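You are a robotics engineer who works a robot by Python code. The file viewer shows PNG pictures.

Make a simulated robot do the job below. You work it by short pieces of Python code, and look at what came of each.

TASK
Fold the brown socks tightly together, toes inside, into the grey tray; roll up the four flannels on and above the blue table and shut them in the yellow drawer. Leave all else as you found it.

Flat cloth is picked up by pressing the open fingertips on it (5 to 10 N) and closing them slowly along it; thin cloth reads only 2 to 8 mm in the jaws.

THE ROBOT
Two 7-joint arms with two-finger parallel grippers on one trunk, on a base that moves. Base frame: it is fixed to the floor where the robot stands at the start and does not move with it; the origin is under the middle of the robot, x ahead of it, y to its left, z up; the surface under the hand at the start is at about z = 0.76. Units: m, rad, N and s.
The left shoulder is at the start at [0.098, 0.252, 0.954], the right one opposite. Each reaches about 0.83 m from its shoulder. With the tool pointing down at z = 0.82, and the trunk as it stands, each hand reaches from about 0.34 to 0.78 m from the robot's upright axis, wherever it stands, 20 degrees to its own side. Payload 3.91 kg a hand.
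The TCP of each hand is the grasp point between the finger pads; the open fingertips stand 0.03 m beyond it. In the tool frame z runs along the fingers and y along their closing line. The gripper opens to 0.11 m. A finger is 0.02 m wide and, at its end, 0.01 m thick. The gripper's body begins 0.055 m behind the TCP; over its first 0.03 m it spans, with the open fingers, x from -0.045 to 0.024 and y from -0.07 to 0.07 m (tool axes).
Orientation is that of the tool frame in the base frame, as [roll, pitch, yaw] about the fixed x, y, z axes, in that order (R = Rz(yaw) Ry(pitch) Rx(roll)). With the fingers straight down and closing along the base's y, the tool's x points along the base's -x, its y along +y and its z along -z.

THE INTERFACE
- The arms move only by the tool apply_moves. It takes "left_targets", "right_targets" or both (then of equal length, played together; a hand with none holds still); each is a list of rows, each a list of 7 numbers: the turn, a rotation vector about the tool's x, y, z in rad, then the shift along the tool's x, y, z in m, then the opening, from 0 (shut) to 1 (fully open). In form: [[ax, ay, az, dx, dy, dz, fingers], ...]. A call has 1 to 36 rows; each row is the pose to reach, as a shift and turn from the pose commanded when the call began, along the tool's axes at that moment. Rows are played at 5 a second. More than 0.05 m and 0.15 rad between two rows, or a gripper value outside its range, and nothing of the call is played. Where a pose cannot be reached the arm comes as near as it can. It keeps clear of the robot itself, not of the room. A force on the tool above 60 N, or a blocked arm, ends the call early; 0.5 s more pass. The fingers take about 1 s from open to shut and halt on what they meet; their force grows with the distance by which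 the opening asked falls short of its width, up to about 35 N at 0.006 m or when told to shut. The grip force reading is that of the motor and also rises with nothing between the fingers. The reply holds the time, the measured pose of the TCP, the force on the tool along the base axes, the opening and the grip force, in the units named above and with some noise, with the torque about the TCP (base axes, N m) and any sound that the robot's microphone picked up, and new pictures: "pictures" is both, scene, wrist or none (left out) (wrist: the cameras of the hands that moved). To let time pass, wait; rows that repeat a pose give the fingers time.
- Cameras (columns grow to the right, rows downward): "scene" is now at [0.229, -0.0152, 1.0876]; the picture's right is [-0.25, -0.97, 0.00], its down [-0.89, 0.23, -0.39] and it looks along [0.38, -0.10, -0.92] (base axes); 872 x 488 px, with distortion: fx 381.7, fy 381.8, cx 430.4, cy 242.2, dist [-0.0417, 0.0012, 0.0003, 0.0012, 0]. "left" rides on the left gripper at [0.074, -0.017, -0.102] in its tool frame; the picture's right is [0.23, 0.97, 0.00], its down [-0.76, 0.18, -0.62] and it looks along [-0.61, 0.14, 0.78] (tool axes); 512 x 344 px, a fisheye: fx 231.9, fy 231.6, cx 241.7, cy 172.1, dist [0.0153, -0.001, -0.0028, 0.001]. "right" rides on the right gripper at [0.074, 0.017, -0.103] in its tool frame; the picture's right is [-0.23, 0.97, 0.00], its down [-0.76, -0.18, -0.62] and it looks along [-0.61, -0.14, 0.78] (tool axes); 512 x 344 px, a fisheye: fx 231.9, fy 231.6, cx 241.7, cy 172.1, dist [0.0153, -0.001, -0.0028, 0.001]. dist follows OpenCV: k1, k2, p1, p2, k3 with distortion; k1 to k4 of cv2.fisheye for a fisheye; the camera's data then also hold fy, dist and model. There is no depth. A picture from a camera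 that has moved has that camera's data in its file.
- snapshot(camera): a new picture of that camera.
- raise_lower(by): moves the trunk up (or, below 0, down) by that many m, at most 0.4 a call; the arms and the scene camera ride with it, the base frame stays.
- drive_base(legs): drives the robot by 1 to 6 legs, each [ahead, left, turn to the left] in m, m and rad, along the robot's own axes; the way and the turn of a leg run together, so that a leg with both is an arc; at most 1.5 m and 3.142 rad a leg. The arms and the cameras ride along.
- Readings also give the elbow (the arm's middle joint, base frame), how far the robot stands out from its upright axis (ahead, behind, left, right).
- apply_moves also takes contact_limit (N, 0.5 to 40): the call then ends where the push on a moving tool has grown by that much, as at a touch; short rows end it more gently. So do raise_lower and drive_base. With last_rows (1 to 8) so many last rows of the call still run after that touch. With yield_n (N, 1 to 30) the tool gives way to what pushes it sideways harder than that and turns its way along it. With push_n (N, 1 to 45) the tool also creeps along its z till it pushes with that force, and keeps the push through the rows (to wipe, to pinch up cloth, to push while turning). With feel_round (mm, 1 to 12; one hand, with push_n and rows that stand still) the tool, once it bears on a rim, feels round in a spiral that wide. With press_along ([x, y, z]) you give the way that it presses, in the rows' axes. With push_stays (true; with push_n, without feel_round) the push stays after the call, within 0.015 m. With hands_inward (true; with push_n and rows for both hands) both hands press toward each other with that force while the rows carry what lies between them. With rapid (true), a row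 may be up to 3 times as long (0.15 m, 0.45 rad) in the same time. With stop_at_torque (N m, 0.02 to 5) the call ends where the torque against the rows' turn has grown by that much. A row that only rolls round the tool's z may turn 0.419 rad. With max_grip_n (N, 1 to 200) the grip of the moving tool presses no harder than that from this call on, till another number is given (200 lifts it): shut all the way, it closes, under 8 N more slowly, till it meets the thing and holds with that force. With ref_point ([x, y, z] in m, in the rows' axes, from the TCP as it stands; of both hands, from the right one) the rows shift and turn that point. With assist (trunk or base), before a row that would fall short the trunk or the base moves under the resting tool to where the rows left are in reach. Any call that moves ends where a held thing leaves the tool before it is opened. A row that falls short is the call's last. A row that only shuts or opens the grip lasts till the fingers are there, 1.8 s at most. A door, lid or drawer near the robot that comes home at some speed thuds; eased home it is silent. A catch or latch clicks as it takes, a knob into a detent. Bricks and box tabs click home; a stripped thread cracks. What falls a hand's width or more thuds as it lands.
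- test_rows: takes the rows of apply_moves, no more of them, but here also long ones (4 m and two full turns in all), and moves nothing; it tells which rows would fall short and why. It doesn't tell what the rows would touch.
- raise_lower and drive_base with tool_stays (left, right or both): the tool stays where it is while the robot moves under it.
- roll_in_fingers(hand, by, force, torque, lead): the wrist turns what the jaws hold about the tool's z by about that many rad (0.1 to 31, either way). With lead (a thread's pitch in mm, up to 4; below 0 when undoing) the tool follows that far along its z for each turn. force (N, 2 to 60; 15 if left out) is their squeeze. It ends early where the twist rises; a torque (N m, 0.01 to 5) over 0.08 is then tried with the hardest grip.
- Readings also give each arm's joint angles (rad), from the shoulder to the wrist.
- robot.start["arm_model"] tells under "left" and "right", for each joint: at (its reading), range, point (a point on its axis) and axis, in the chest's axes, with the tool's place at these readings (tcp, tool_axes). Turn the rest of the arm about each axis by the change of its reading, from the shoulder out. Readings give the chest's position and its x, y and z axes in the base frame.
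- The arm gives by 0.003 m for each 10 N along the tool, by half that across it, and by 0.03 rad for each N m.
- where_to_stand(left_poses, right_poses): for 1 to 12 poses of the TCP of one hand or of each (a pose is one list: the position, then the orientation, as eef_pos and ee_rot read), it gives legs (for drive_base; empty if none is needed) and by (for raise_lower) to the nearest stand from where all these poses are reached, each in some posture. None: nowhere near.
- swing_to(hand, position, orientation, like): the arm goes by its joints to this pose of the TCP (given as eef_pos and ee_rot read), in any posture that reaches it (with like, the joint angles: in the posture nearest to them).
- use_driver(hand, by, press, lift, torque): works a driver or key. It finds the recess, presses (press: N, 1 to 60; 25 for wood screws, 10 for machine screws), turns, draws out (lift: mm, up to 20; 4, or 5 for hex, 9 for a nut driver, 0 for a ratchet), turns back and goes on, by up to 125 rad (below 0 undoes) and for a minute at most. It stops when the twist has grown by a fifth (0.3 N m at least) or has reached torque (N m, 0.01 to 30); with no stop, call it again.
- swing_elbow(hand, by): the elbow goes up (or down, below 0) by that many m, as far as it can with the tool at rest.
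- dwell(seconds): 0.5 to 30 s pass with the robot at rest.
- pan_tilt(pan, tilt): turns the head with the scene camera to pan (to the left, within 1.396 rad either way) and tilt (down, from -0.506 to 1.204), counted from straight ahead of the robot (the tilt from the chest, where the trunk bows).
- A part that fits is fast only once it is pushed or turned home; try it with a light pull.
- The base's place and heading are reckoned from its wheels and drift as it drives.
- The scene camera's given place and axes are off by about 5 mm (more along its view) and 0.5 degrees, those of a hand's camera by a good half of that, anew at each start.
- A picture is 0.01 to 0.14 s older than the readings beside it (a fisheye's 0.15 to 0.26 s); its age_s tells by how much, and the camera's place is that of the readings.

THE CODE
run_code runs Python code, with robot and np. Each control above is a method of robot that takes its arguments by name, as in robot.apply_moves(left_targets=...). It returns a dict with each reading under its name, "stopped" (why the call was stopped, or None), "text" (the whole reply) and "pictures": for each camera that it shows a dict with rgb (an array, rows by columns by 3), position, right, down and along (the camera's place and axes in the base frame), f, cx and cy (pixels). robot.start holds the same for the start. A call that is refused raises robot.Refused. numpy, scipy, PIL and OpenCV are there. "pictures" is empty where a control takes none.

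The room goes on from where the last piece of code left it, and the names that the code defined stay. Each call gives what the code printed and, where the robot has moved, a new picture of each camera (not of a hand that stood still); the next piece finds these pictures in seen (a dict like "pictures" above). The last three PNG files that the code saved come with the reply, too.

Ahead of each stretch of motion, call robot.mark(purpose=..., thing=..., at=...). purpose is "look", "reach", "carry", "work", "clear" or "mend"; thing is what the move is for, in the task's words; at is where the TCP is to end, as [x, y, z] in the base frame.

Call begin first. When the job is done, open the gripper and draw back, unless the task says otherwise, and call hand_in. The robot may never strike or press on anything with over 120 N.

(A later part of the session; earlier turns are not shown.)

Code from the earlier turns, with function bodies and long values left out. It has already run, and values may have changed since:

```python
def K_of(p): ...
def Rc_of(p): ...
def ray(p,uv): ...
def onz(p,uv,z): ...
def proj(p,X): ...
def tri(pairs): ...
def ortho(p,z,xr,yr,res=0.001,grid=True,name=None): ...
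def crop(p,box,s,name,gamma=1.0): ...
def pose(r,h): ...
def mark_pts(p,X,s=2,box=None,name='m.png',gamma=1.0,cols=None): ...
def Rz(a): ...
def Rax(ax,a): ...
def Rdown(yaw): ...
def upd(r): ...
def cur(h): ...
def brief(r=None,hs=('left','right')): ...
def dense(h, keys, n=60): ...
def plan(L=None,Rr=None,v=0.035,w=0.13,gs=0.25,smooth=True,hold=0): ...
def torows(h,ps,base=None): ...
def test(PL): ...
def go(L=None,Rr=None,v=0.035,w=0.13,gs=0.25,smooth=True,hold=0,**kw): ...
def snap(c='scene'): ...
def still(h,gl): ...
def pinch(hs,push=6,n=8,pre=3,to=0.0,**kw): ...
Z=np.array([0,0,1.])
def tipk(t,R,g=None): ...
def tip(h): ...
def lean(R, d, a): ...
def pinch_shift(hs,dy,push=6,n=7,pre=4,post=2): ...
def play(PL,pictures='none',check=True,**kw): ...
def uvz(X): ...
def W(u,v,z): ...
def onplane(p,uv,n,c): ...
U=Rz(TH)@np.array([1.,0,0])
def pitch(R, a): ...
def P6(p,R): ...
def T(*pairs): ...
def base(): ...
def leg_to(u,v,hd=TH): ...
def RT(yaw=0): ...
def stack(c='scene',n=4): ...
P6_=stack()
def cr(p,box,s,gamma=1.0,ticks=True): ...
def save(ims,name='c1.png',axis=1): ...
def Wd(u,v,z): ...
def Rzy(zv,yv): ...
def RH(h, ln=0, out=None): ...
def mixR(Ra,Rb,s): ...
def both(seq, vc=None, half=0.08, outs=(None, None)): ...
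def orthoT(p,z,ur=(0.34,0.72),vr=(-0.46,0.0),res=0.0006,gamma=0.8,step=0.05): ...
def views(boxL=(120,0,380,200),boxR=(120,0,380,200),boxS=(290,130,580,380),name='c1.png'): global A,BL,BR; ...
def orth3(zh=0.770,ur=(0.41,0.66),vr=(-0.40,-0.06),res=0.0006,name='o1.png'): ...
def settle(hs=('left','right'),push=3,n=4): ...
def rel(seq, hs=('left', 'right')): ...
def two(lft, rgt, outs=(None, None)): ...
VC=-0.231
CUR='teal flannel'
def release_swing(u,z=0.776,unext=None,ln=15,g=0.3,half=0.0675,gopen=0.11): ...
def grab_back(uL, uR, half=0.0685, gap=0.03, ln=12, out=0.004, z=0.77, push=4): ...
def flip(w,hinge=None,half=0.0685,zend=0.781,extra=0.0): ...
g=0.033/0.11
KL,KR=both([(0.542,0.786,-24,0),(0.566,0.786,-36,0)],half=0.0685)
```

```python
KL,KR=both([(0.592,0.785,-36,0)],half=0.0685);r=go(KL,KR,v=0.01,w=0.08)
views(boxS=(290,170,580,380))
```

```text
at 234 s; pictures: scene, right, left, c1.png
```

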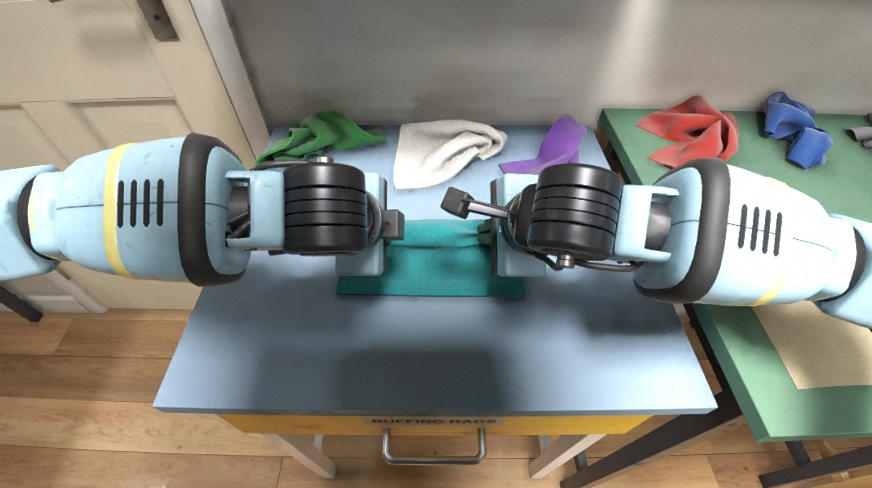

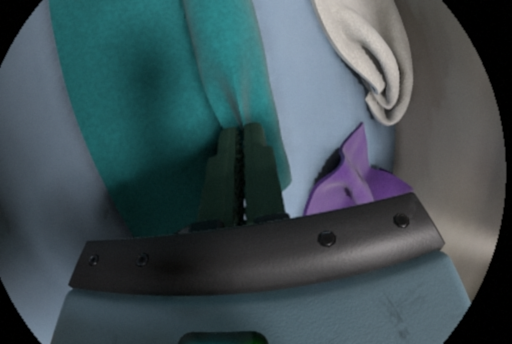

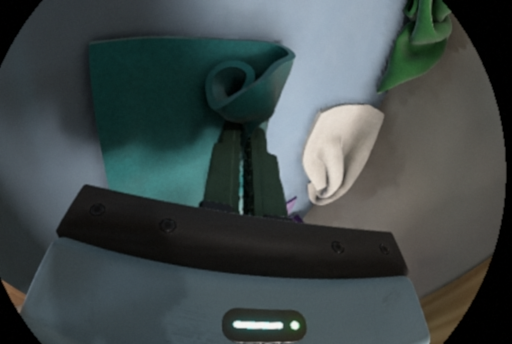

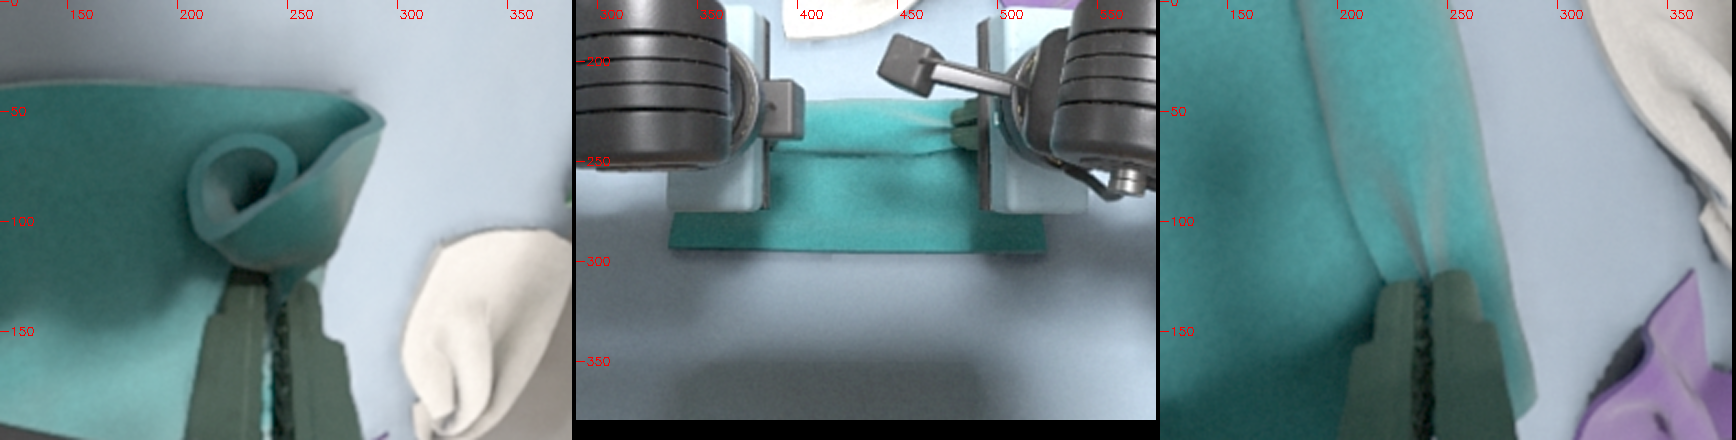

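```python
KL,KR=both([(0.582,0.806,-40,0),(0.578,0.822,-45,0),(0.600,0.800,-46,0),(0.622,0.785,-46,0)],half=0.0685);r=go(KL,KR,v=0.012,w=0.08)
views(boxS=(290,170,580,380))
```

```text
at 236 s; pictures: scene, right, left, c1.png
```

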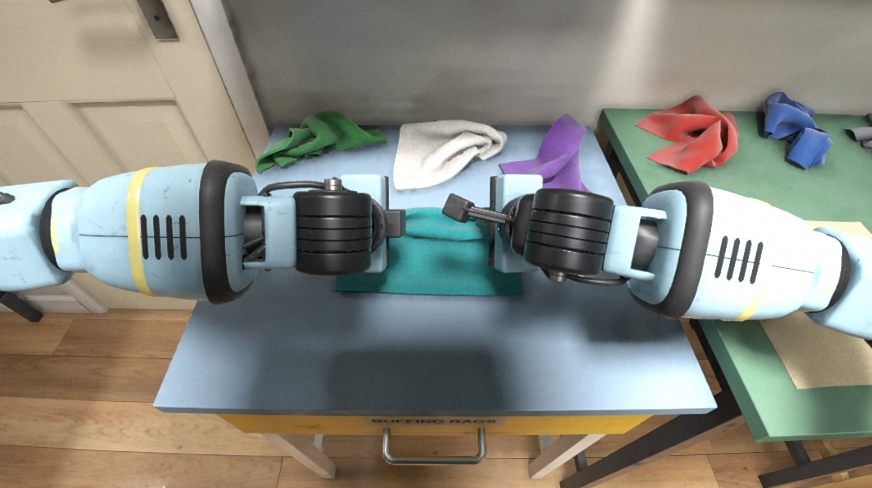

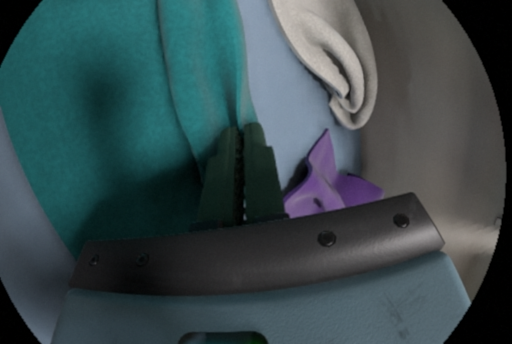

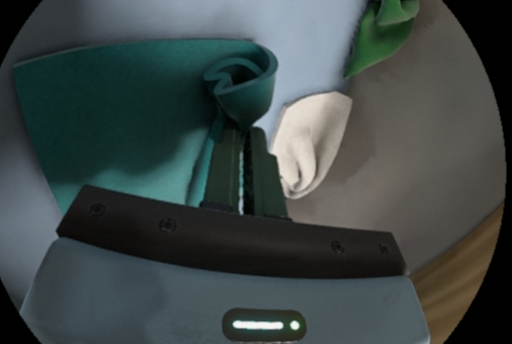

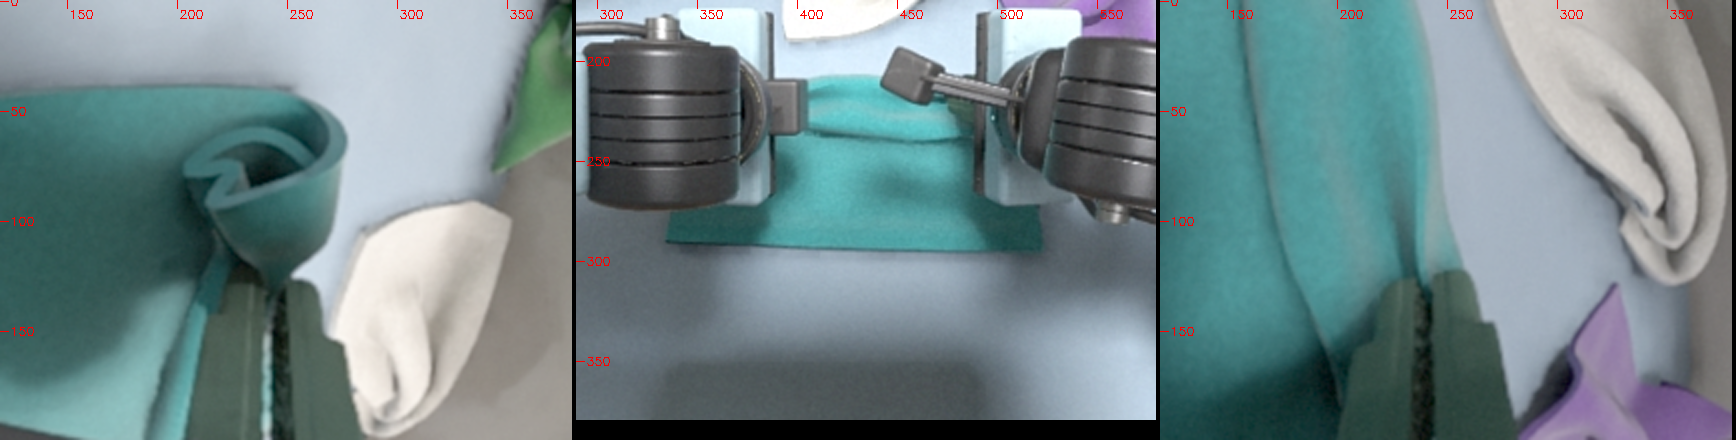

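```python
KL,KR=both([(0.612,0.800,-46,0),(0.592,0.799,-46,0),(0.584,0.787,-46,0)],half=0.0685);r=go(KL,KR,v=0.011,w=0.08)
views(boxS=(290,170,580,380))
```

```text
at 238 s; pictures: scene, right, left, c1.png
```

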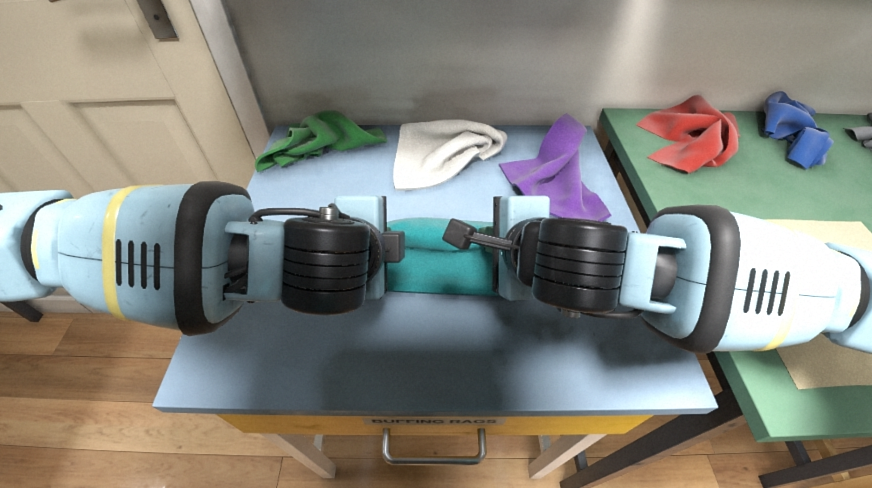

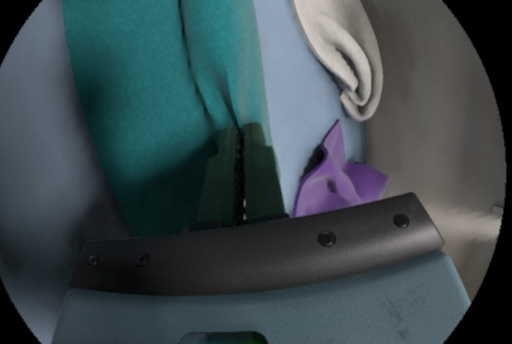

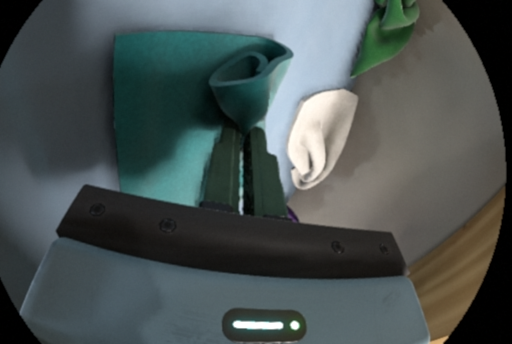

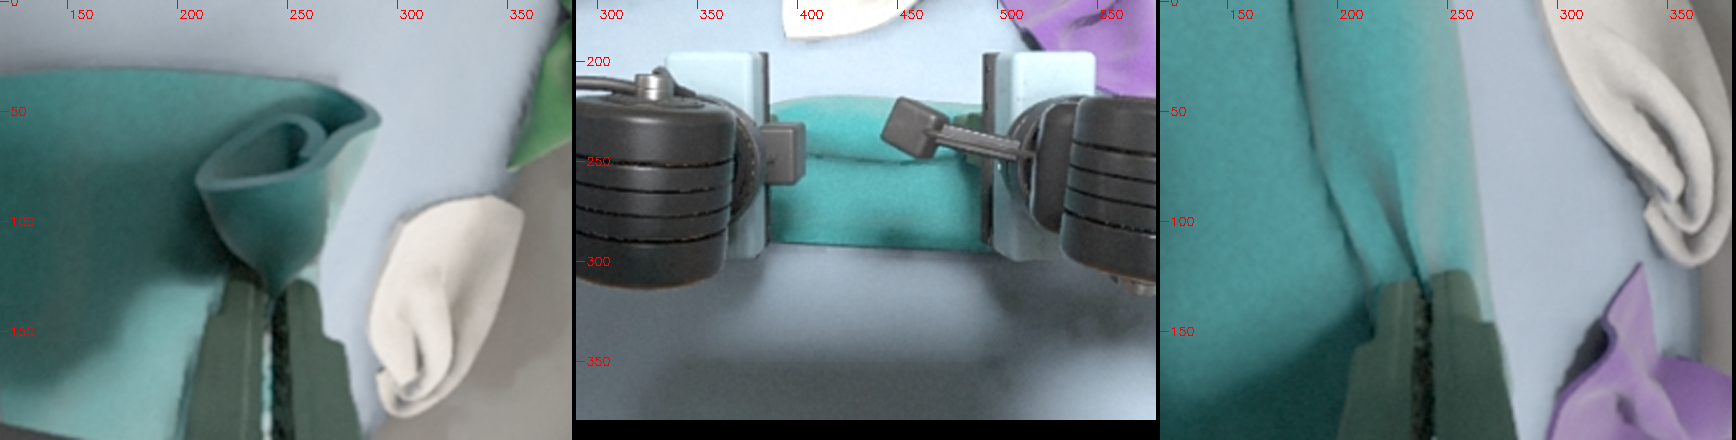

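```python
KL,KR=both([(0.584,0.789,-46,0.12),(0.570,0.806,-42,0.2),(0.59,0.825,-12,0.3),(0.615,0.815,10,0.36)],half=0.0685)
robot.mark(purpose="clear", thing=CUR+" roll", at=list(KR[-1][0]))
r=go(KL,KR,v=0.014,w=0.13,gs=0.05)
views(boxS=(290,170,580,380));orth3(0.775,(0.46,0.66))
```

```text
at 241 s; pictures: scene, right, left, c1.png, o1.png
```

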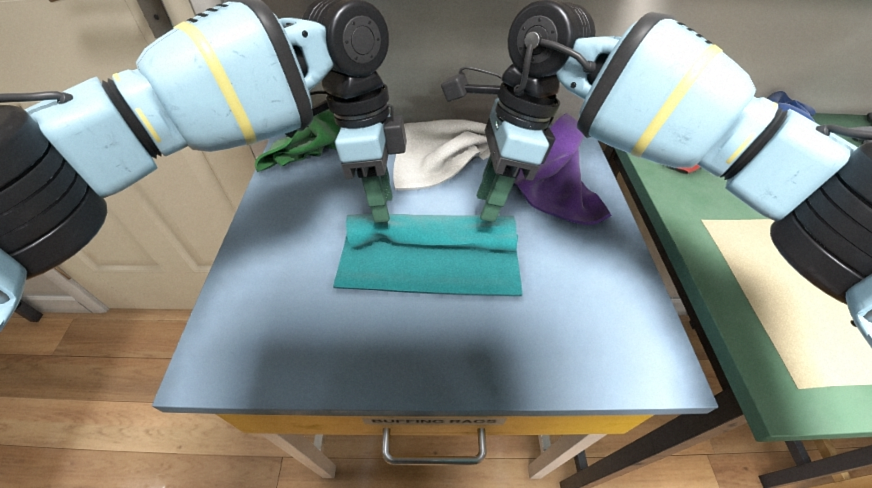

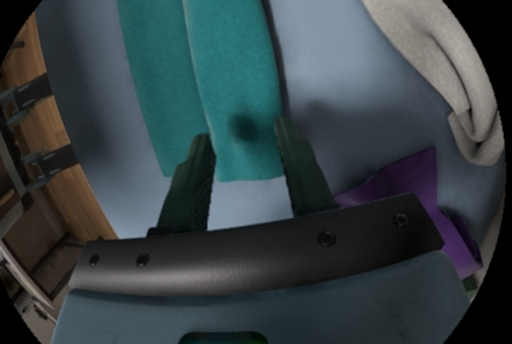

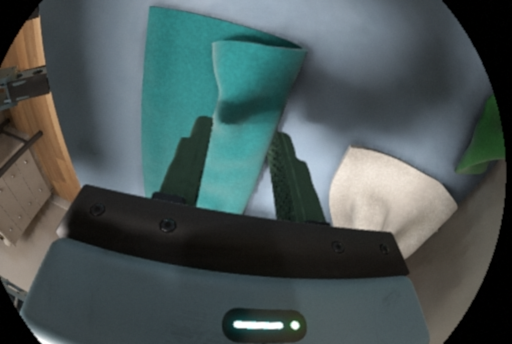

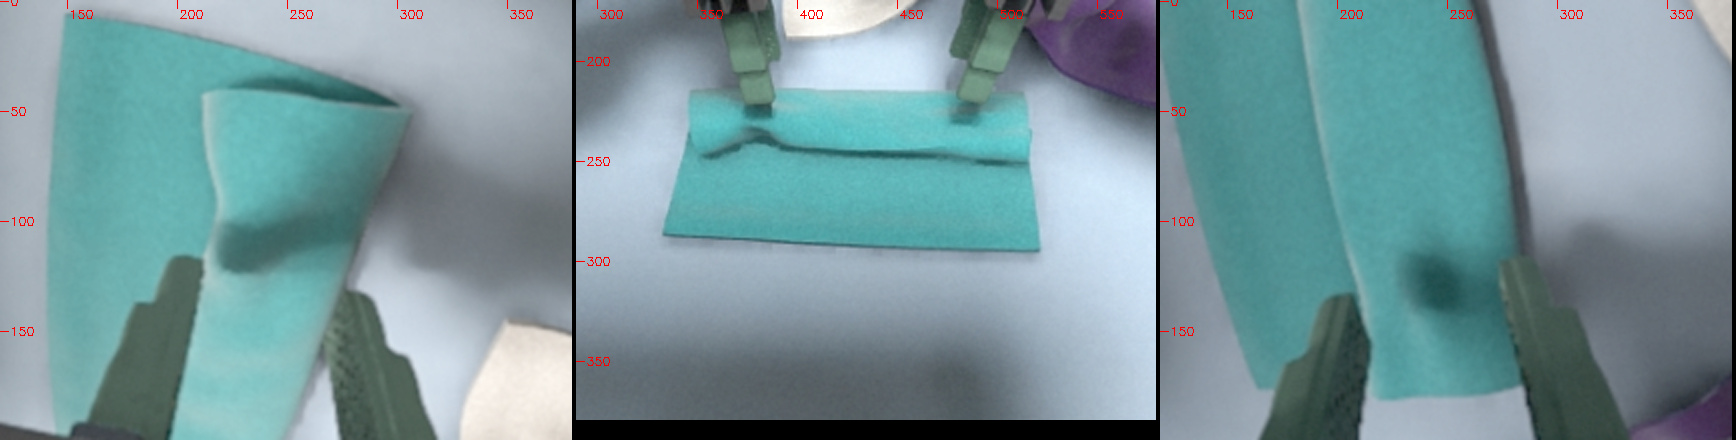

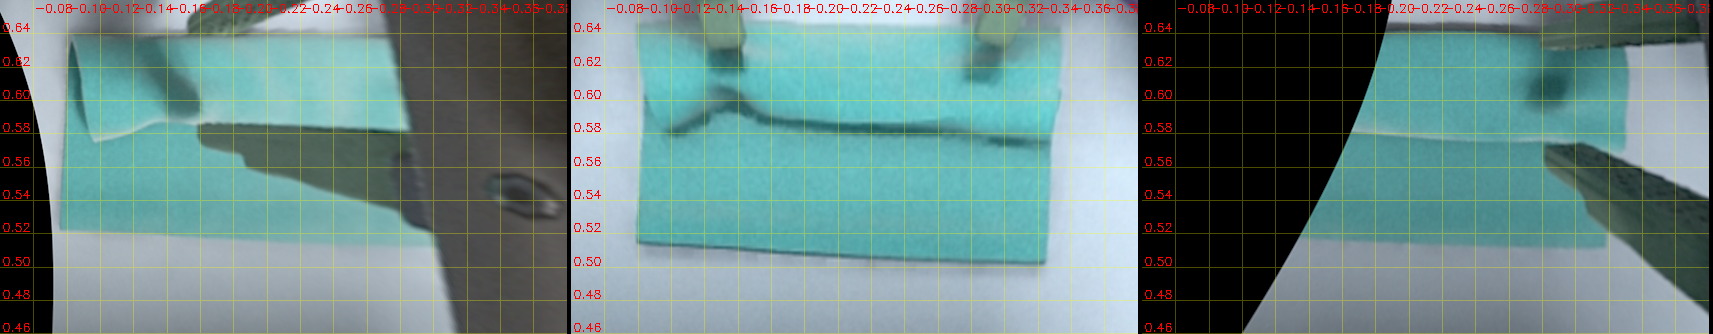

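```python
VC=-0.225
grab_back(0.638,0.636,gap=0.038,ln=9,z=0.772,push=5)
ue=flip(0.036,hinge=None,extra=0.002,zend=0.784);brief()
views(boxS=(290,170,580,380))
```

```text
tips [ 0.6097 -0.1573  0.7725] [ 0.607  -0.2918  0.7716] gaps 0.0084 0.0098 30.9 32.3
t 247.8 stopped None
  left [0.5378, 0.0037, 0.8] [2.342, 0.079, 1.791] F [0.8, -1.8, 0.2] gap 0.007 gF 25.6 q [1.967, 0.543, -1.763, 2.211, 0.459, -1.464, 0.19]
  right [0.5814, -0.1354, 0.7999] [2.335, -0.16, 2.03] F [-2.3, 2.9, -0.1] gap 0.0095 gF 31.1 q [1.759, 0.628, -1.55, 2.229, -2.745, 1.377, -0.002]
  >> left joints allow a turn about the tool's z of: [4.014, -4.363]
  >> right joints allow a turn about the tool's z of: [3.316, -4.014]
at 248 s; pictures: scene, right, left, c1.png
```

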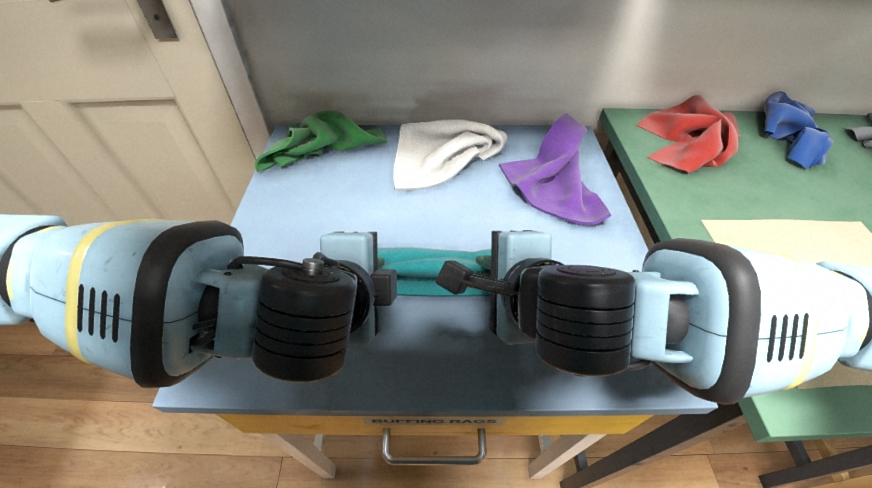

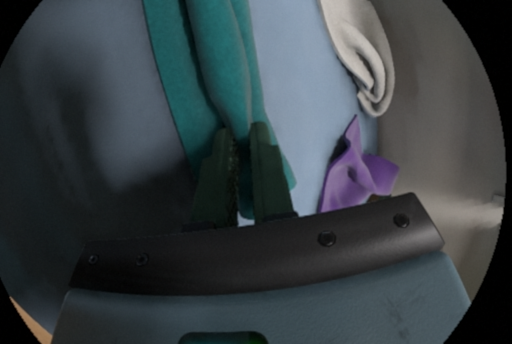

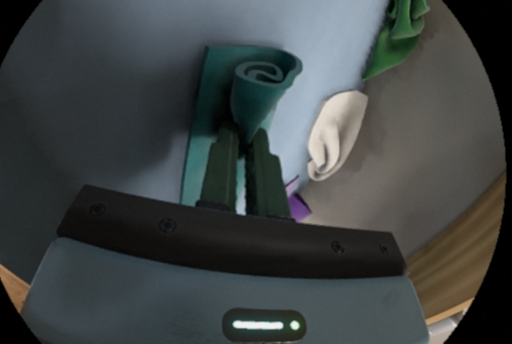

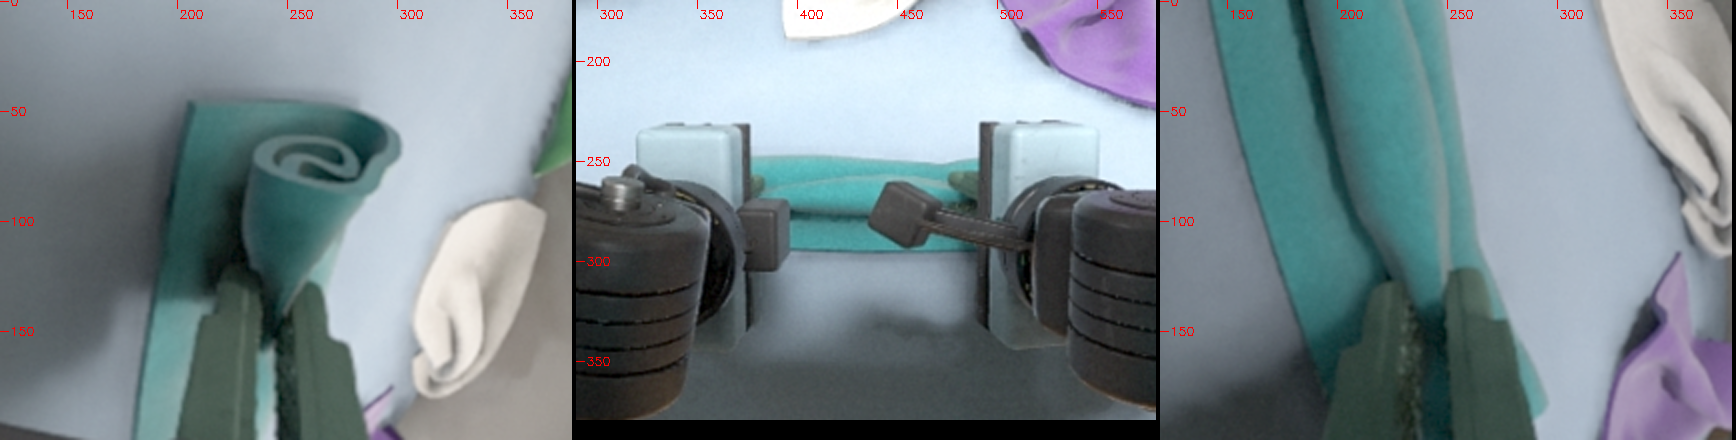

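```python
KL,KR=both([(0.536,0.781,-46,0),(0.535,0.786,-46,0.18),(0.512,0.793,-46,0.18),(0.508,0.82,-32,0.3),(0.55,0.83,0,0.5)],half=0.0675)
robot.mark(purpose="clear", thing=CUR+" roll", at=list(KR[-1][0]))
r=go(KL,KR,v=0.014,w=0.13,gs=0.05)
views(boxS=(290,170,580,380));orth3(0.775,(0.46,0.66))
```

```text
at 251 s; pictures: scene, right, left, c1.png, o1.png
```

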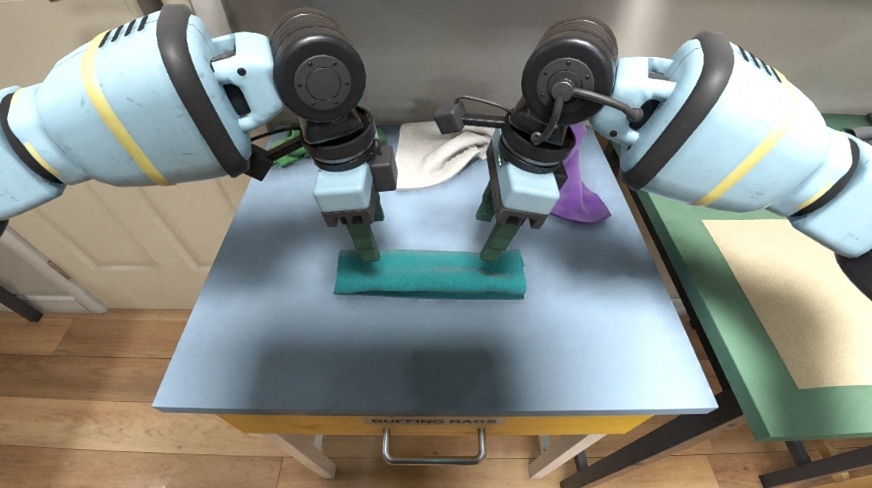

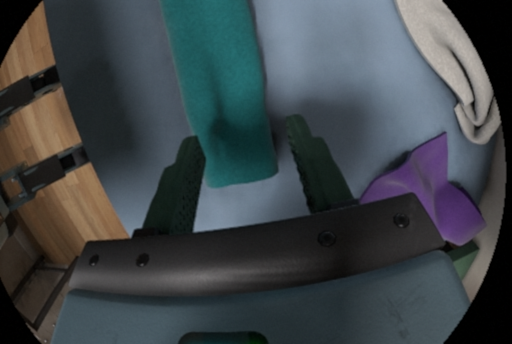

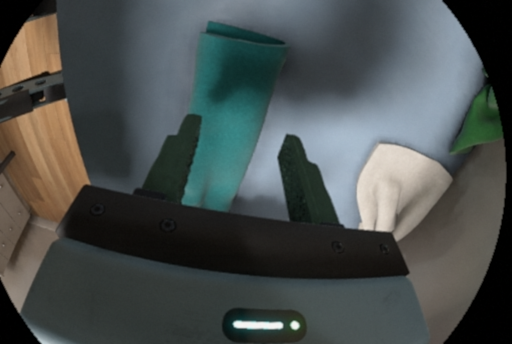

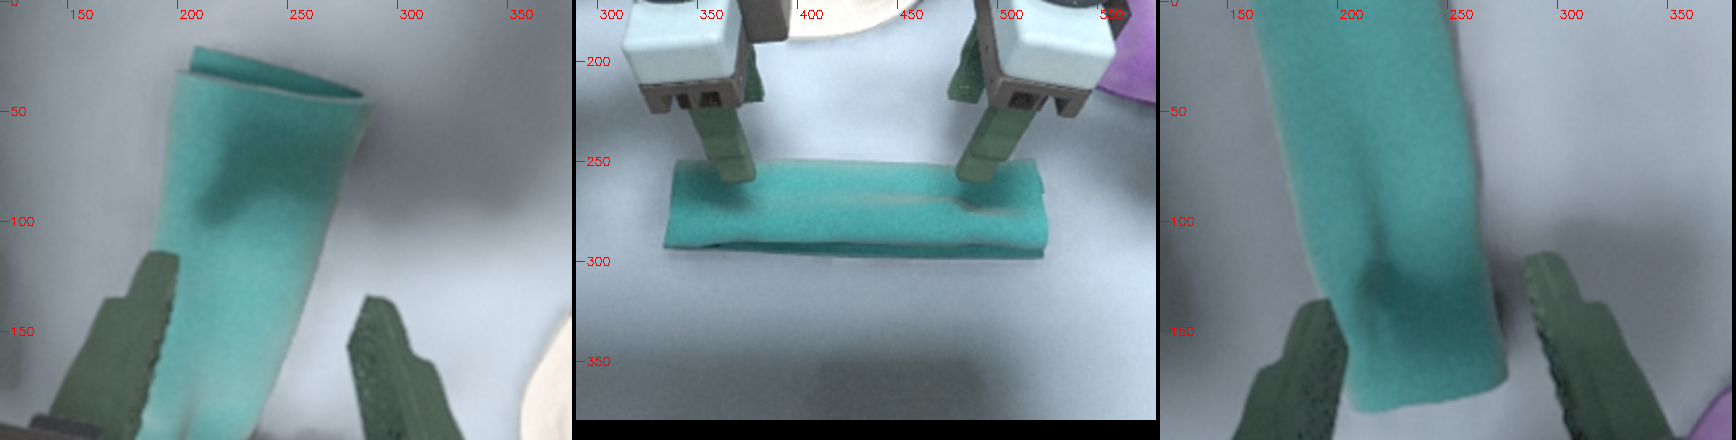

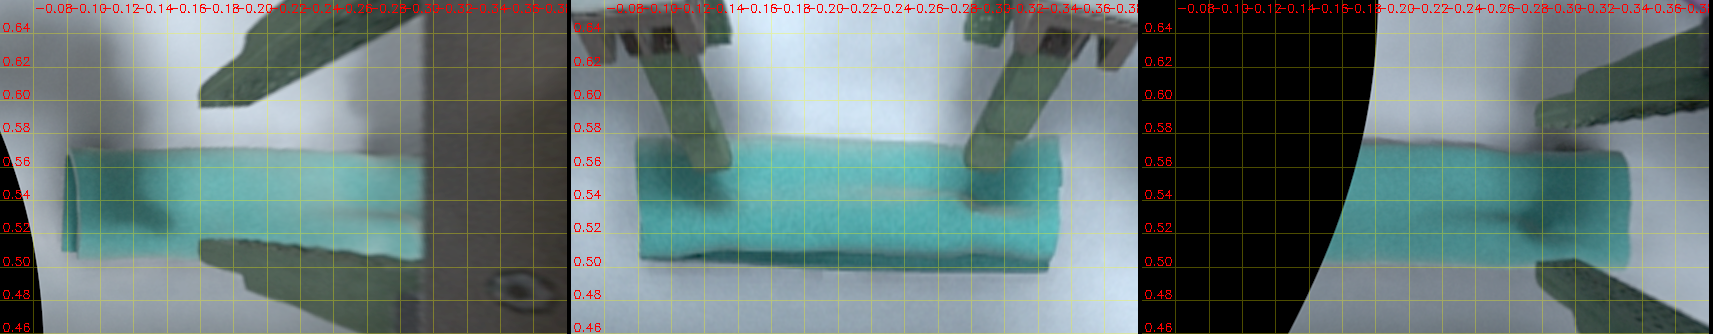

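```python
Rl=RH('left',0,3)
KL=[tipk(W(0.540,-0.165,0.80),Rl,0.8),tipk(W(0.539,-0.165,0.7655),Rl,0.8)]
KR=[tipk(W(0.55,-0.34,0.86),RH('right',0),0.5),tipk(W(0.54,-0.40,0.88),RH('right',-5),0.5)]
robot.mark(purpose="reach", thing="teal flannel roll", at=list(KL[-1][0]))
go(KL,KR,v=0.022,gs=0.15)
go([(None,None,0.2)],None,gs=0.12,hold=1);brief(hs=['left'])
robot.mark(purpose="carry", thing="teal flannel roll", at=list(W(0.545,-0.008,0.792)))
go([tipk(W(0.541,-0.13,0.769),Rl),tipk(W(0.548,-0.008,0.767),Rl)],None,v=0.02)
B=snap('left');A=snap();save([cr(B,(120,0,380,200),2.5,0.6),cr(A,(170,180,460,340),3,0.75)])
```

```text
t 256.9 stopped None
  left [0.5643, 0.0021, 0.7913] [3.14, 0.053, 1.866] F [-0.1, -0.2, 0.4] gap 0.0216 gF 4.1 q [2.002, 0.401, -1.557, 1.641, 1.445, -1.485, -0.332]
  >> left joints allow a turn about the tool's z of: [2.618, -3.316]
at 259 s; pictures: scene, right, left, c1.png
```

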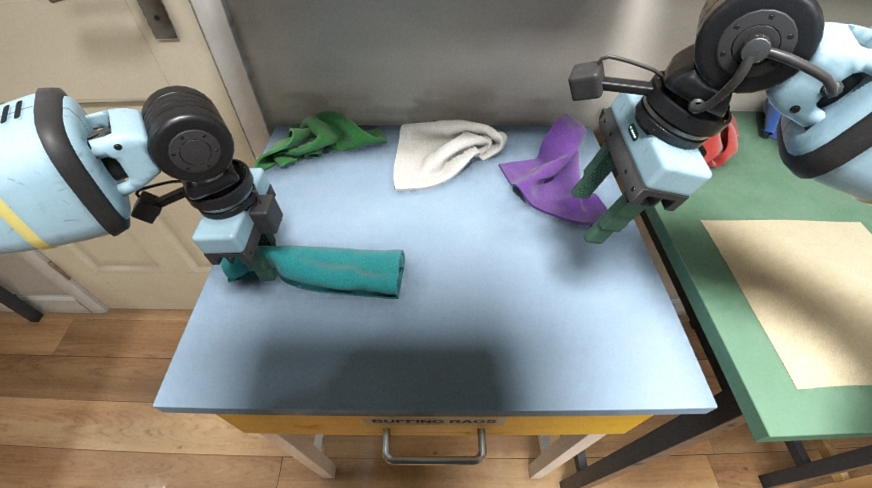

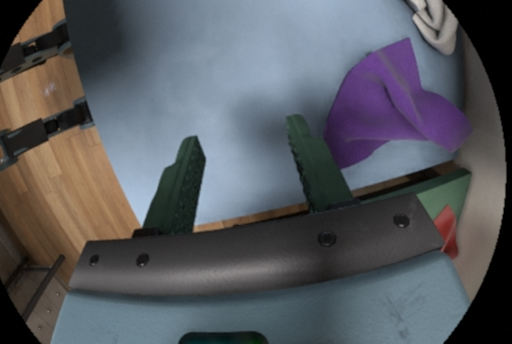

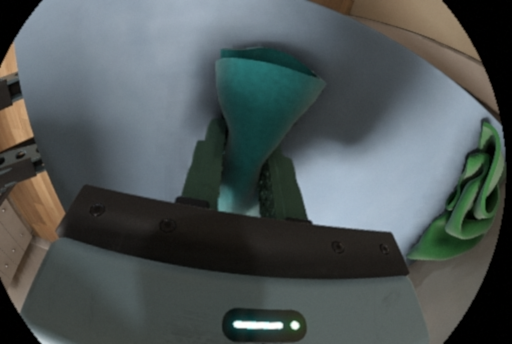

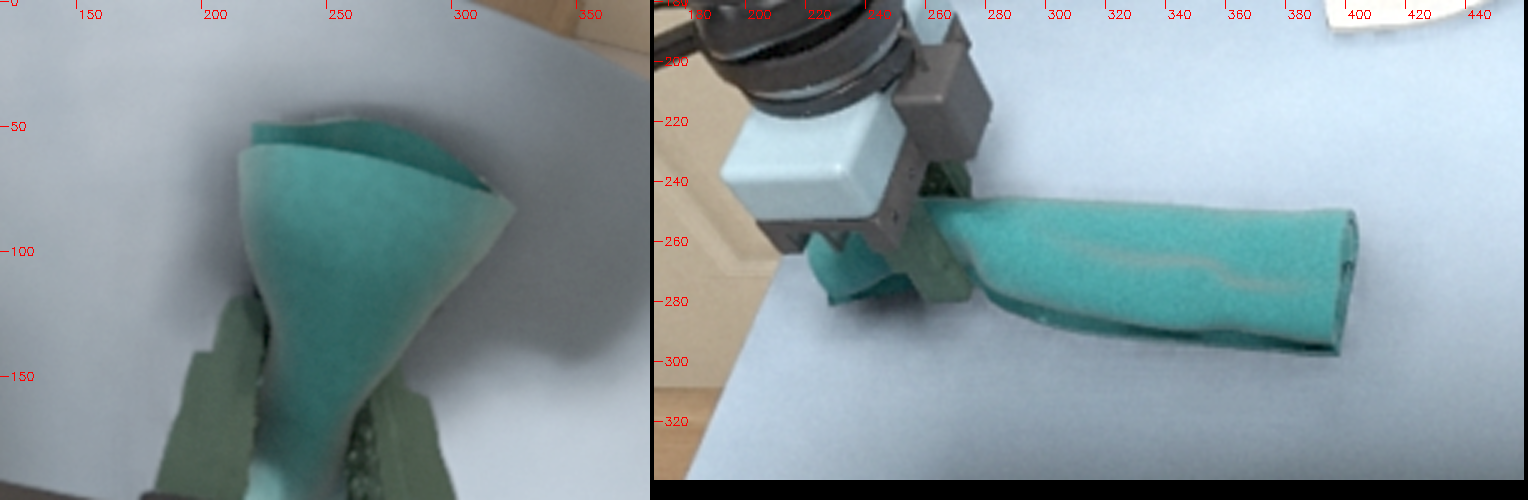

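```python
robot.mark(purpose="clear", thing="teal flannel roll", at=list(W(0.52,-0.02,0.90)))
go([tipk(W(0.548,-0.008,0.769),Rl,0.8),tipk(W(0.545,-0.008,0.82),Rl,0.8),tipk(W(0.52,-0.02,0.88),RH('left',-5),0.5)],None,v=0.025,gs=0.15)
robot.mark(purpose="reach", thing="purple flannel", at=list(W(0.65,-0.49,0.82)))
r=upd(robot.drive_base(legs=[leg_to(0.02,-0.355)]));print(uvz(base()[0]),base()[1],r['stopped']);brief()
A=stack('scene',3);BR=snap('right');BL=snap('left')
save([cr(A,(385,100,540,240),6,0.7),cr(A,(110,225,330,320),3.5,0.75)])
```

```text
[ 0.017  -0.3524  0.    ] 0.295 None
t 263.6 stopped None
  left [0.5384, 0.0138, 0.9055] [3.054, 0.103, 1.859] F [0.0, 0.2, 0.0] gap 0.0552 gF 0.0 q [2.166, 0.867, -1.431, 1.958, 1.606, -1.574, -0.478]
  right [0.6715, -0.3535, 0.9046] [3.053, -0.231, 1.885] F [-0.6, 0.2, 0.0] gap 0.0538 gF 0.1 q [1.974, 0.785, -1.201, 1.876, -1.581, 1.595, -0.513]
at 264 s; pictures: scene, right, left, c1.png
```

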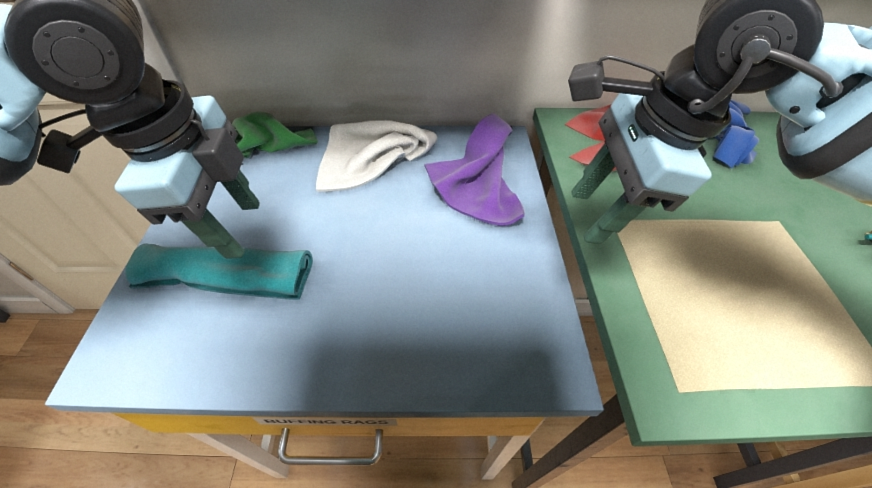

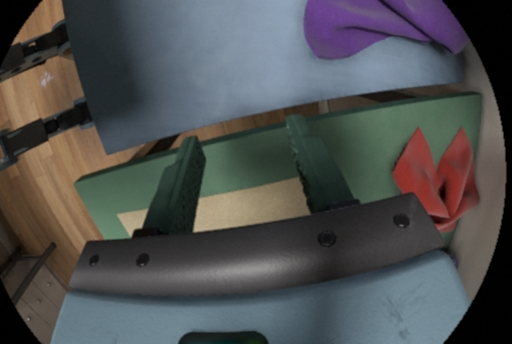

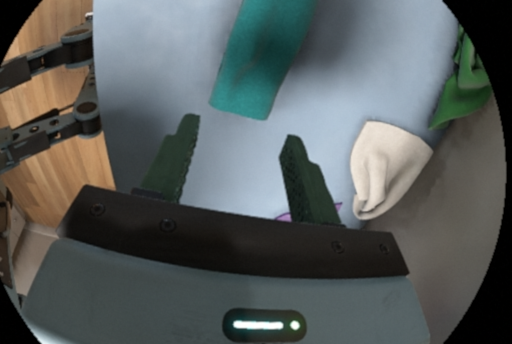

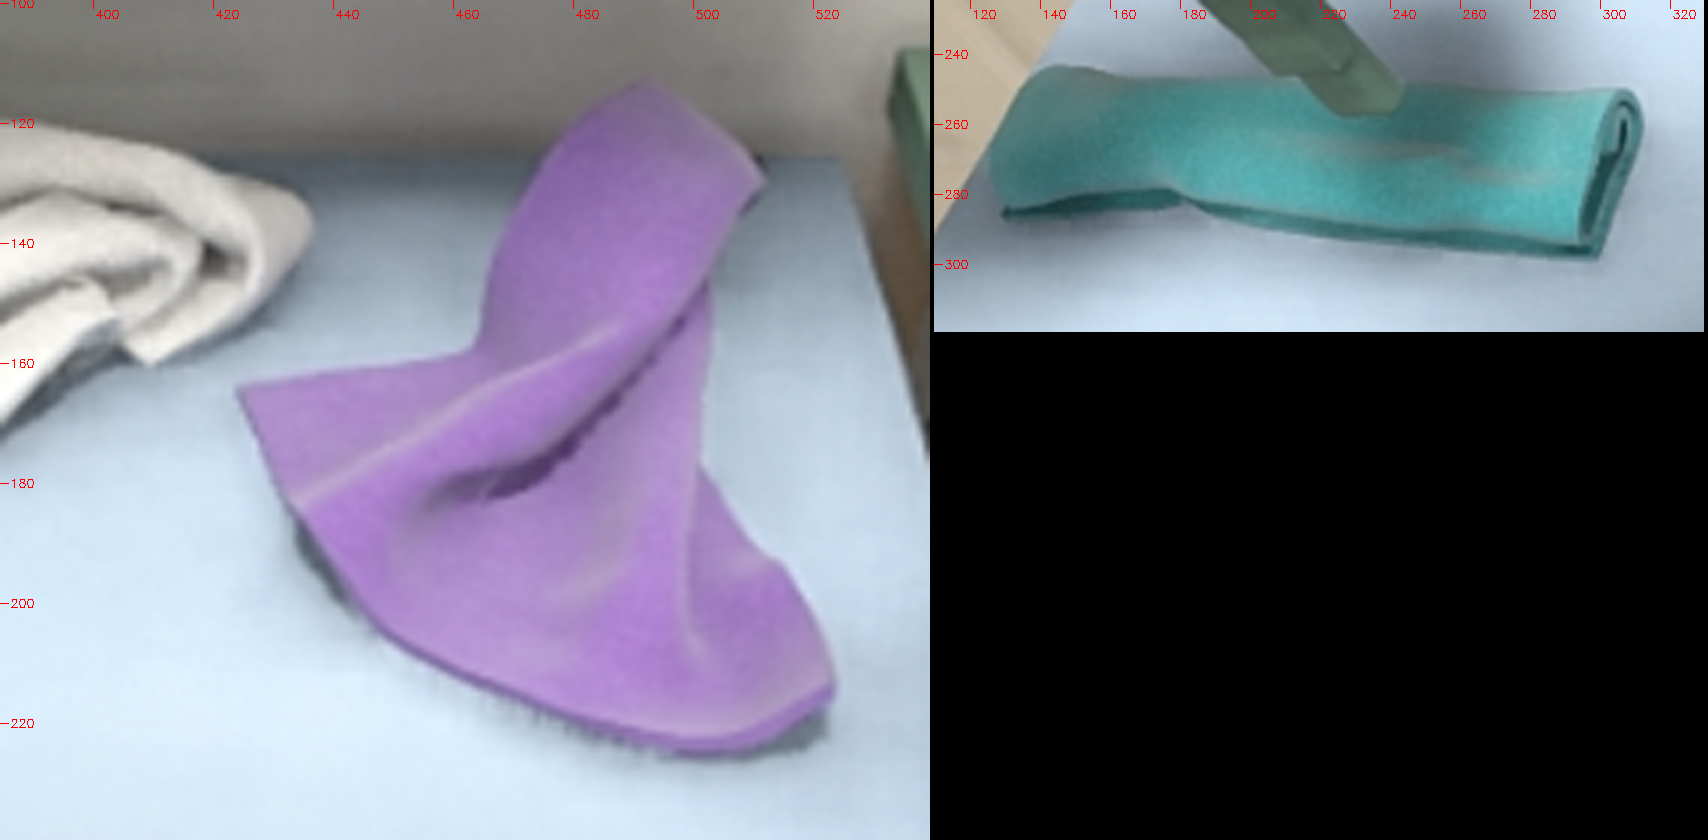

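```python
print('table check',uvz(onz(A,[(46,406),(603,410)],0.770)))
print('Lcorner',T((A,(424,164)),(P6_,(486,317))),'Rcorner',T((A,(523,214)),(P6_,(575,366))))
for z in(0.772,0.785): print(z,uvz(onz(A,[(424,164),(429,174),(434,184),(448,204),(480,218),(505,223),(523,214)],z)).round(3).tolist())
def Redge(xdir,pit=0,ln=0):
    # tool down, camera side along xdir=(u,v); pit>0 leans the top to the camera side; ln>0 leans it to the tool's +y
    x=Wd(xdir[0],xdir[1],0);y=np.cross(-Z,x);R=np.stack([x,y,-Z],1)
    return lean(pitch(R,pit),y,ln)
CUR='purple flannel'
Rl=Redge((0.93,0.36),-30,-3)
tg=W(0.742,-0.368,0.80)
KL=[tipk(W(0.62,-0.25,0.86),mixR(cur('left')[1],Rl,0.5),0.35),tipk(tg+Z*0.015-U*0.01,Rl,0.3)]
KR=[tipk(W(0.55,-0.52,0.88),RH('right',-5),0.4),tipk(W(0.54,-0.52,0.87),RH('right',-5),0.3)]
PLn=plan(KL,None,v=0.03,w=0.12);t=test(PLn);t=test(plan(KL+[tipk(tg-Z*0.033,Rl)]))
```

```text
table check [[ 0.3614  0.0823  0.77  ]
 [ 0.3637 -0.5429  0.77  ]]
Lcorner (array([ 0.7532, -0.3444,  0.7946]), [array([ 0.1, -0.1]), array([-0.1,  0.1])]) Rcorner (array([ 0.6056, -0.4816,  0.8264]), [array([0., 0.]), array([0., 0.])])
0.772 [[0.781, -0.344, 0.772], [0.754, -0.353, 0.772], [0.728, -0.361, 0.772], [0.68, -0.383, 0.772], [0.649, -0.432, 0.772], [0.639, -0.469, 0.772], [0.658, -0.5, 0.772]]
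0.785 [[0.765, -0.344, 0.785], [0.738, -0.353, 0.785], [0.713, -0.361, 0.785], [0.667, -0.382, 0.785], [0.637, -0.429, 0.785], [0.627, -0.466, 0.785], [0.646, -0.496, 0.785]]
test(12 rows): every row is in reach
test(13 rows): every row is in reach
at 264 s; pictures: scene
```

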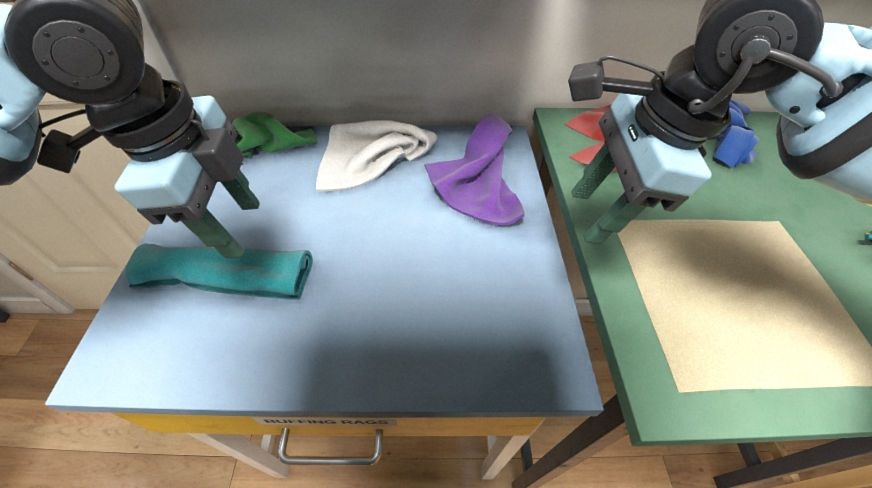

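```python
robot.mark(purpose="reach", thing="corner of the purple flannel", at=list(KL[-1][0]))
r=play(PLn);brief(hs=['left']);BL=snap('left')
save([cr(BL,(100,0,420,220),2.6,0.6),orthoT(BL,0.767,(0.60,0.84),(-0.52,-0.28),0.0004,0.6,0.02)])
```

```text
t 266.6 stopped None
  left [0.7969, -0.1457, 0.8374] [3.082, -0.525, 0.696] F [0.3, 0.0, 0.3] gap 0.0322 gF 0.1 q [2.131, -0.103, -1.705, 0.857, 1.127, -1.307, -1.703]
  >> left joints allow a turn about the tool's z of: [1.222, -5.061]
at 267 s; pictures: scene, left, c1.png
```

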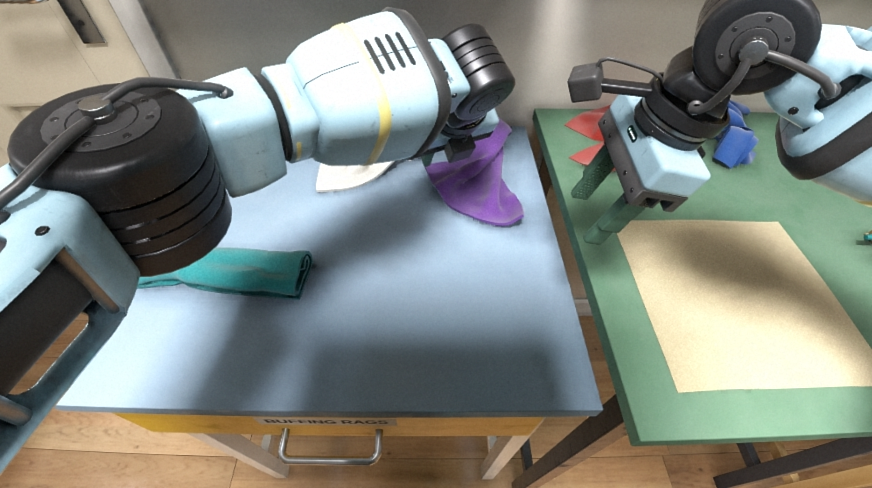

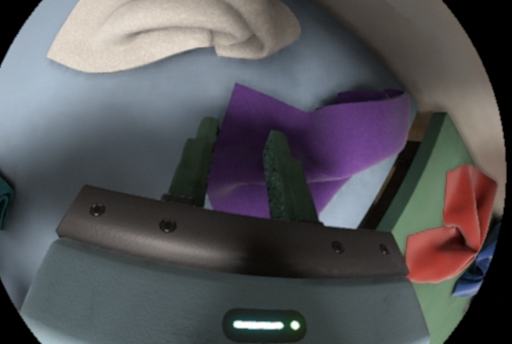

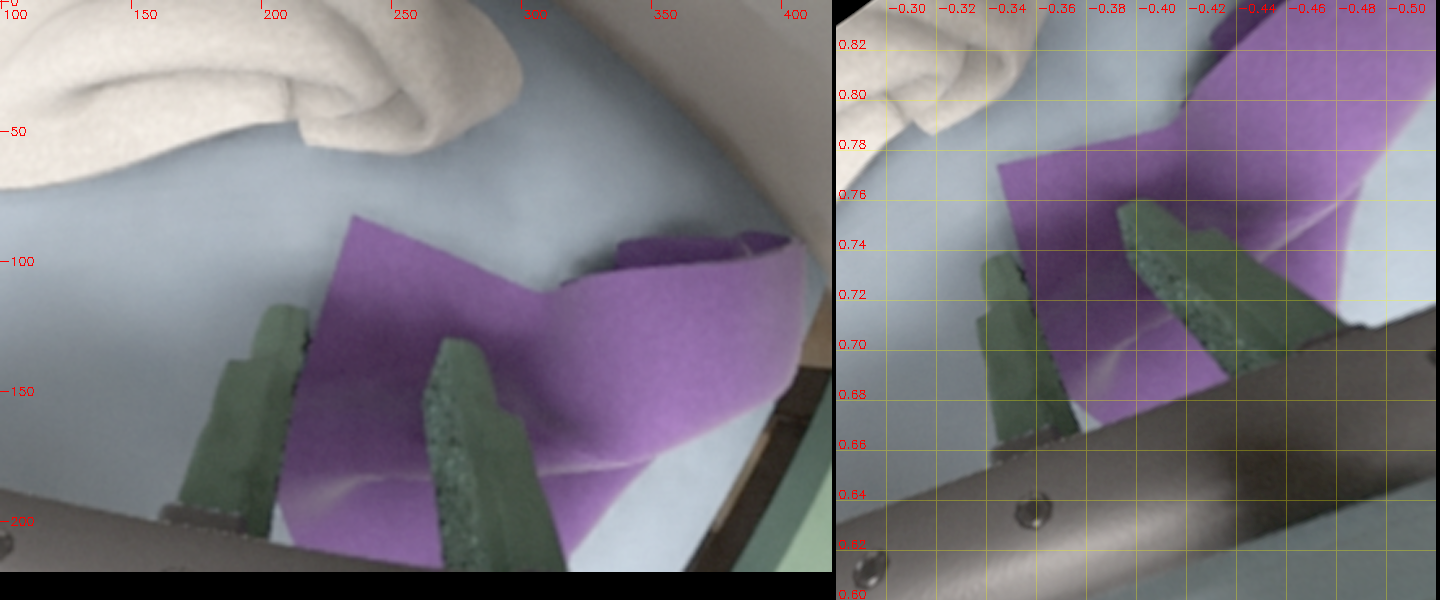

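```python
Rl=Redge((0.96,0.28),-30,-3);tg=W(0.745,-0.362,0.771)
go([tipk(tg+Z*0.018,Rl,0.29),tipk(tg,Rl,0.29)],None,v=0.012)
r=pinch_shift(['left'],0.011,push=5,pre=4,n=6,post=3);brief(hs=['left']);print(uvz(tip('left')))
```

```text
t 270.9 stopped None
  left [0.8157, -0.1423, 0.7923] [3.082, -0.528, 0.609] F [-0.3, 1.3, 6.2] gap 0.0036 gF 35.2 q [2.039, -0.164, -1.705, 0.674, 1.096, -1.169, -1.861]
  >> left joints allow a turn about the tool's z of: [1.047, -5.061]
[ 0.7514 -0.372   0.7699]
at 271 s; pictures: scene, left
```

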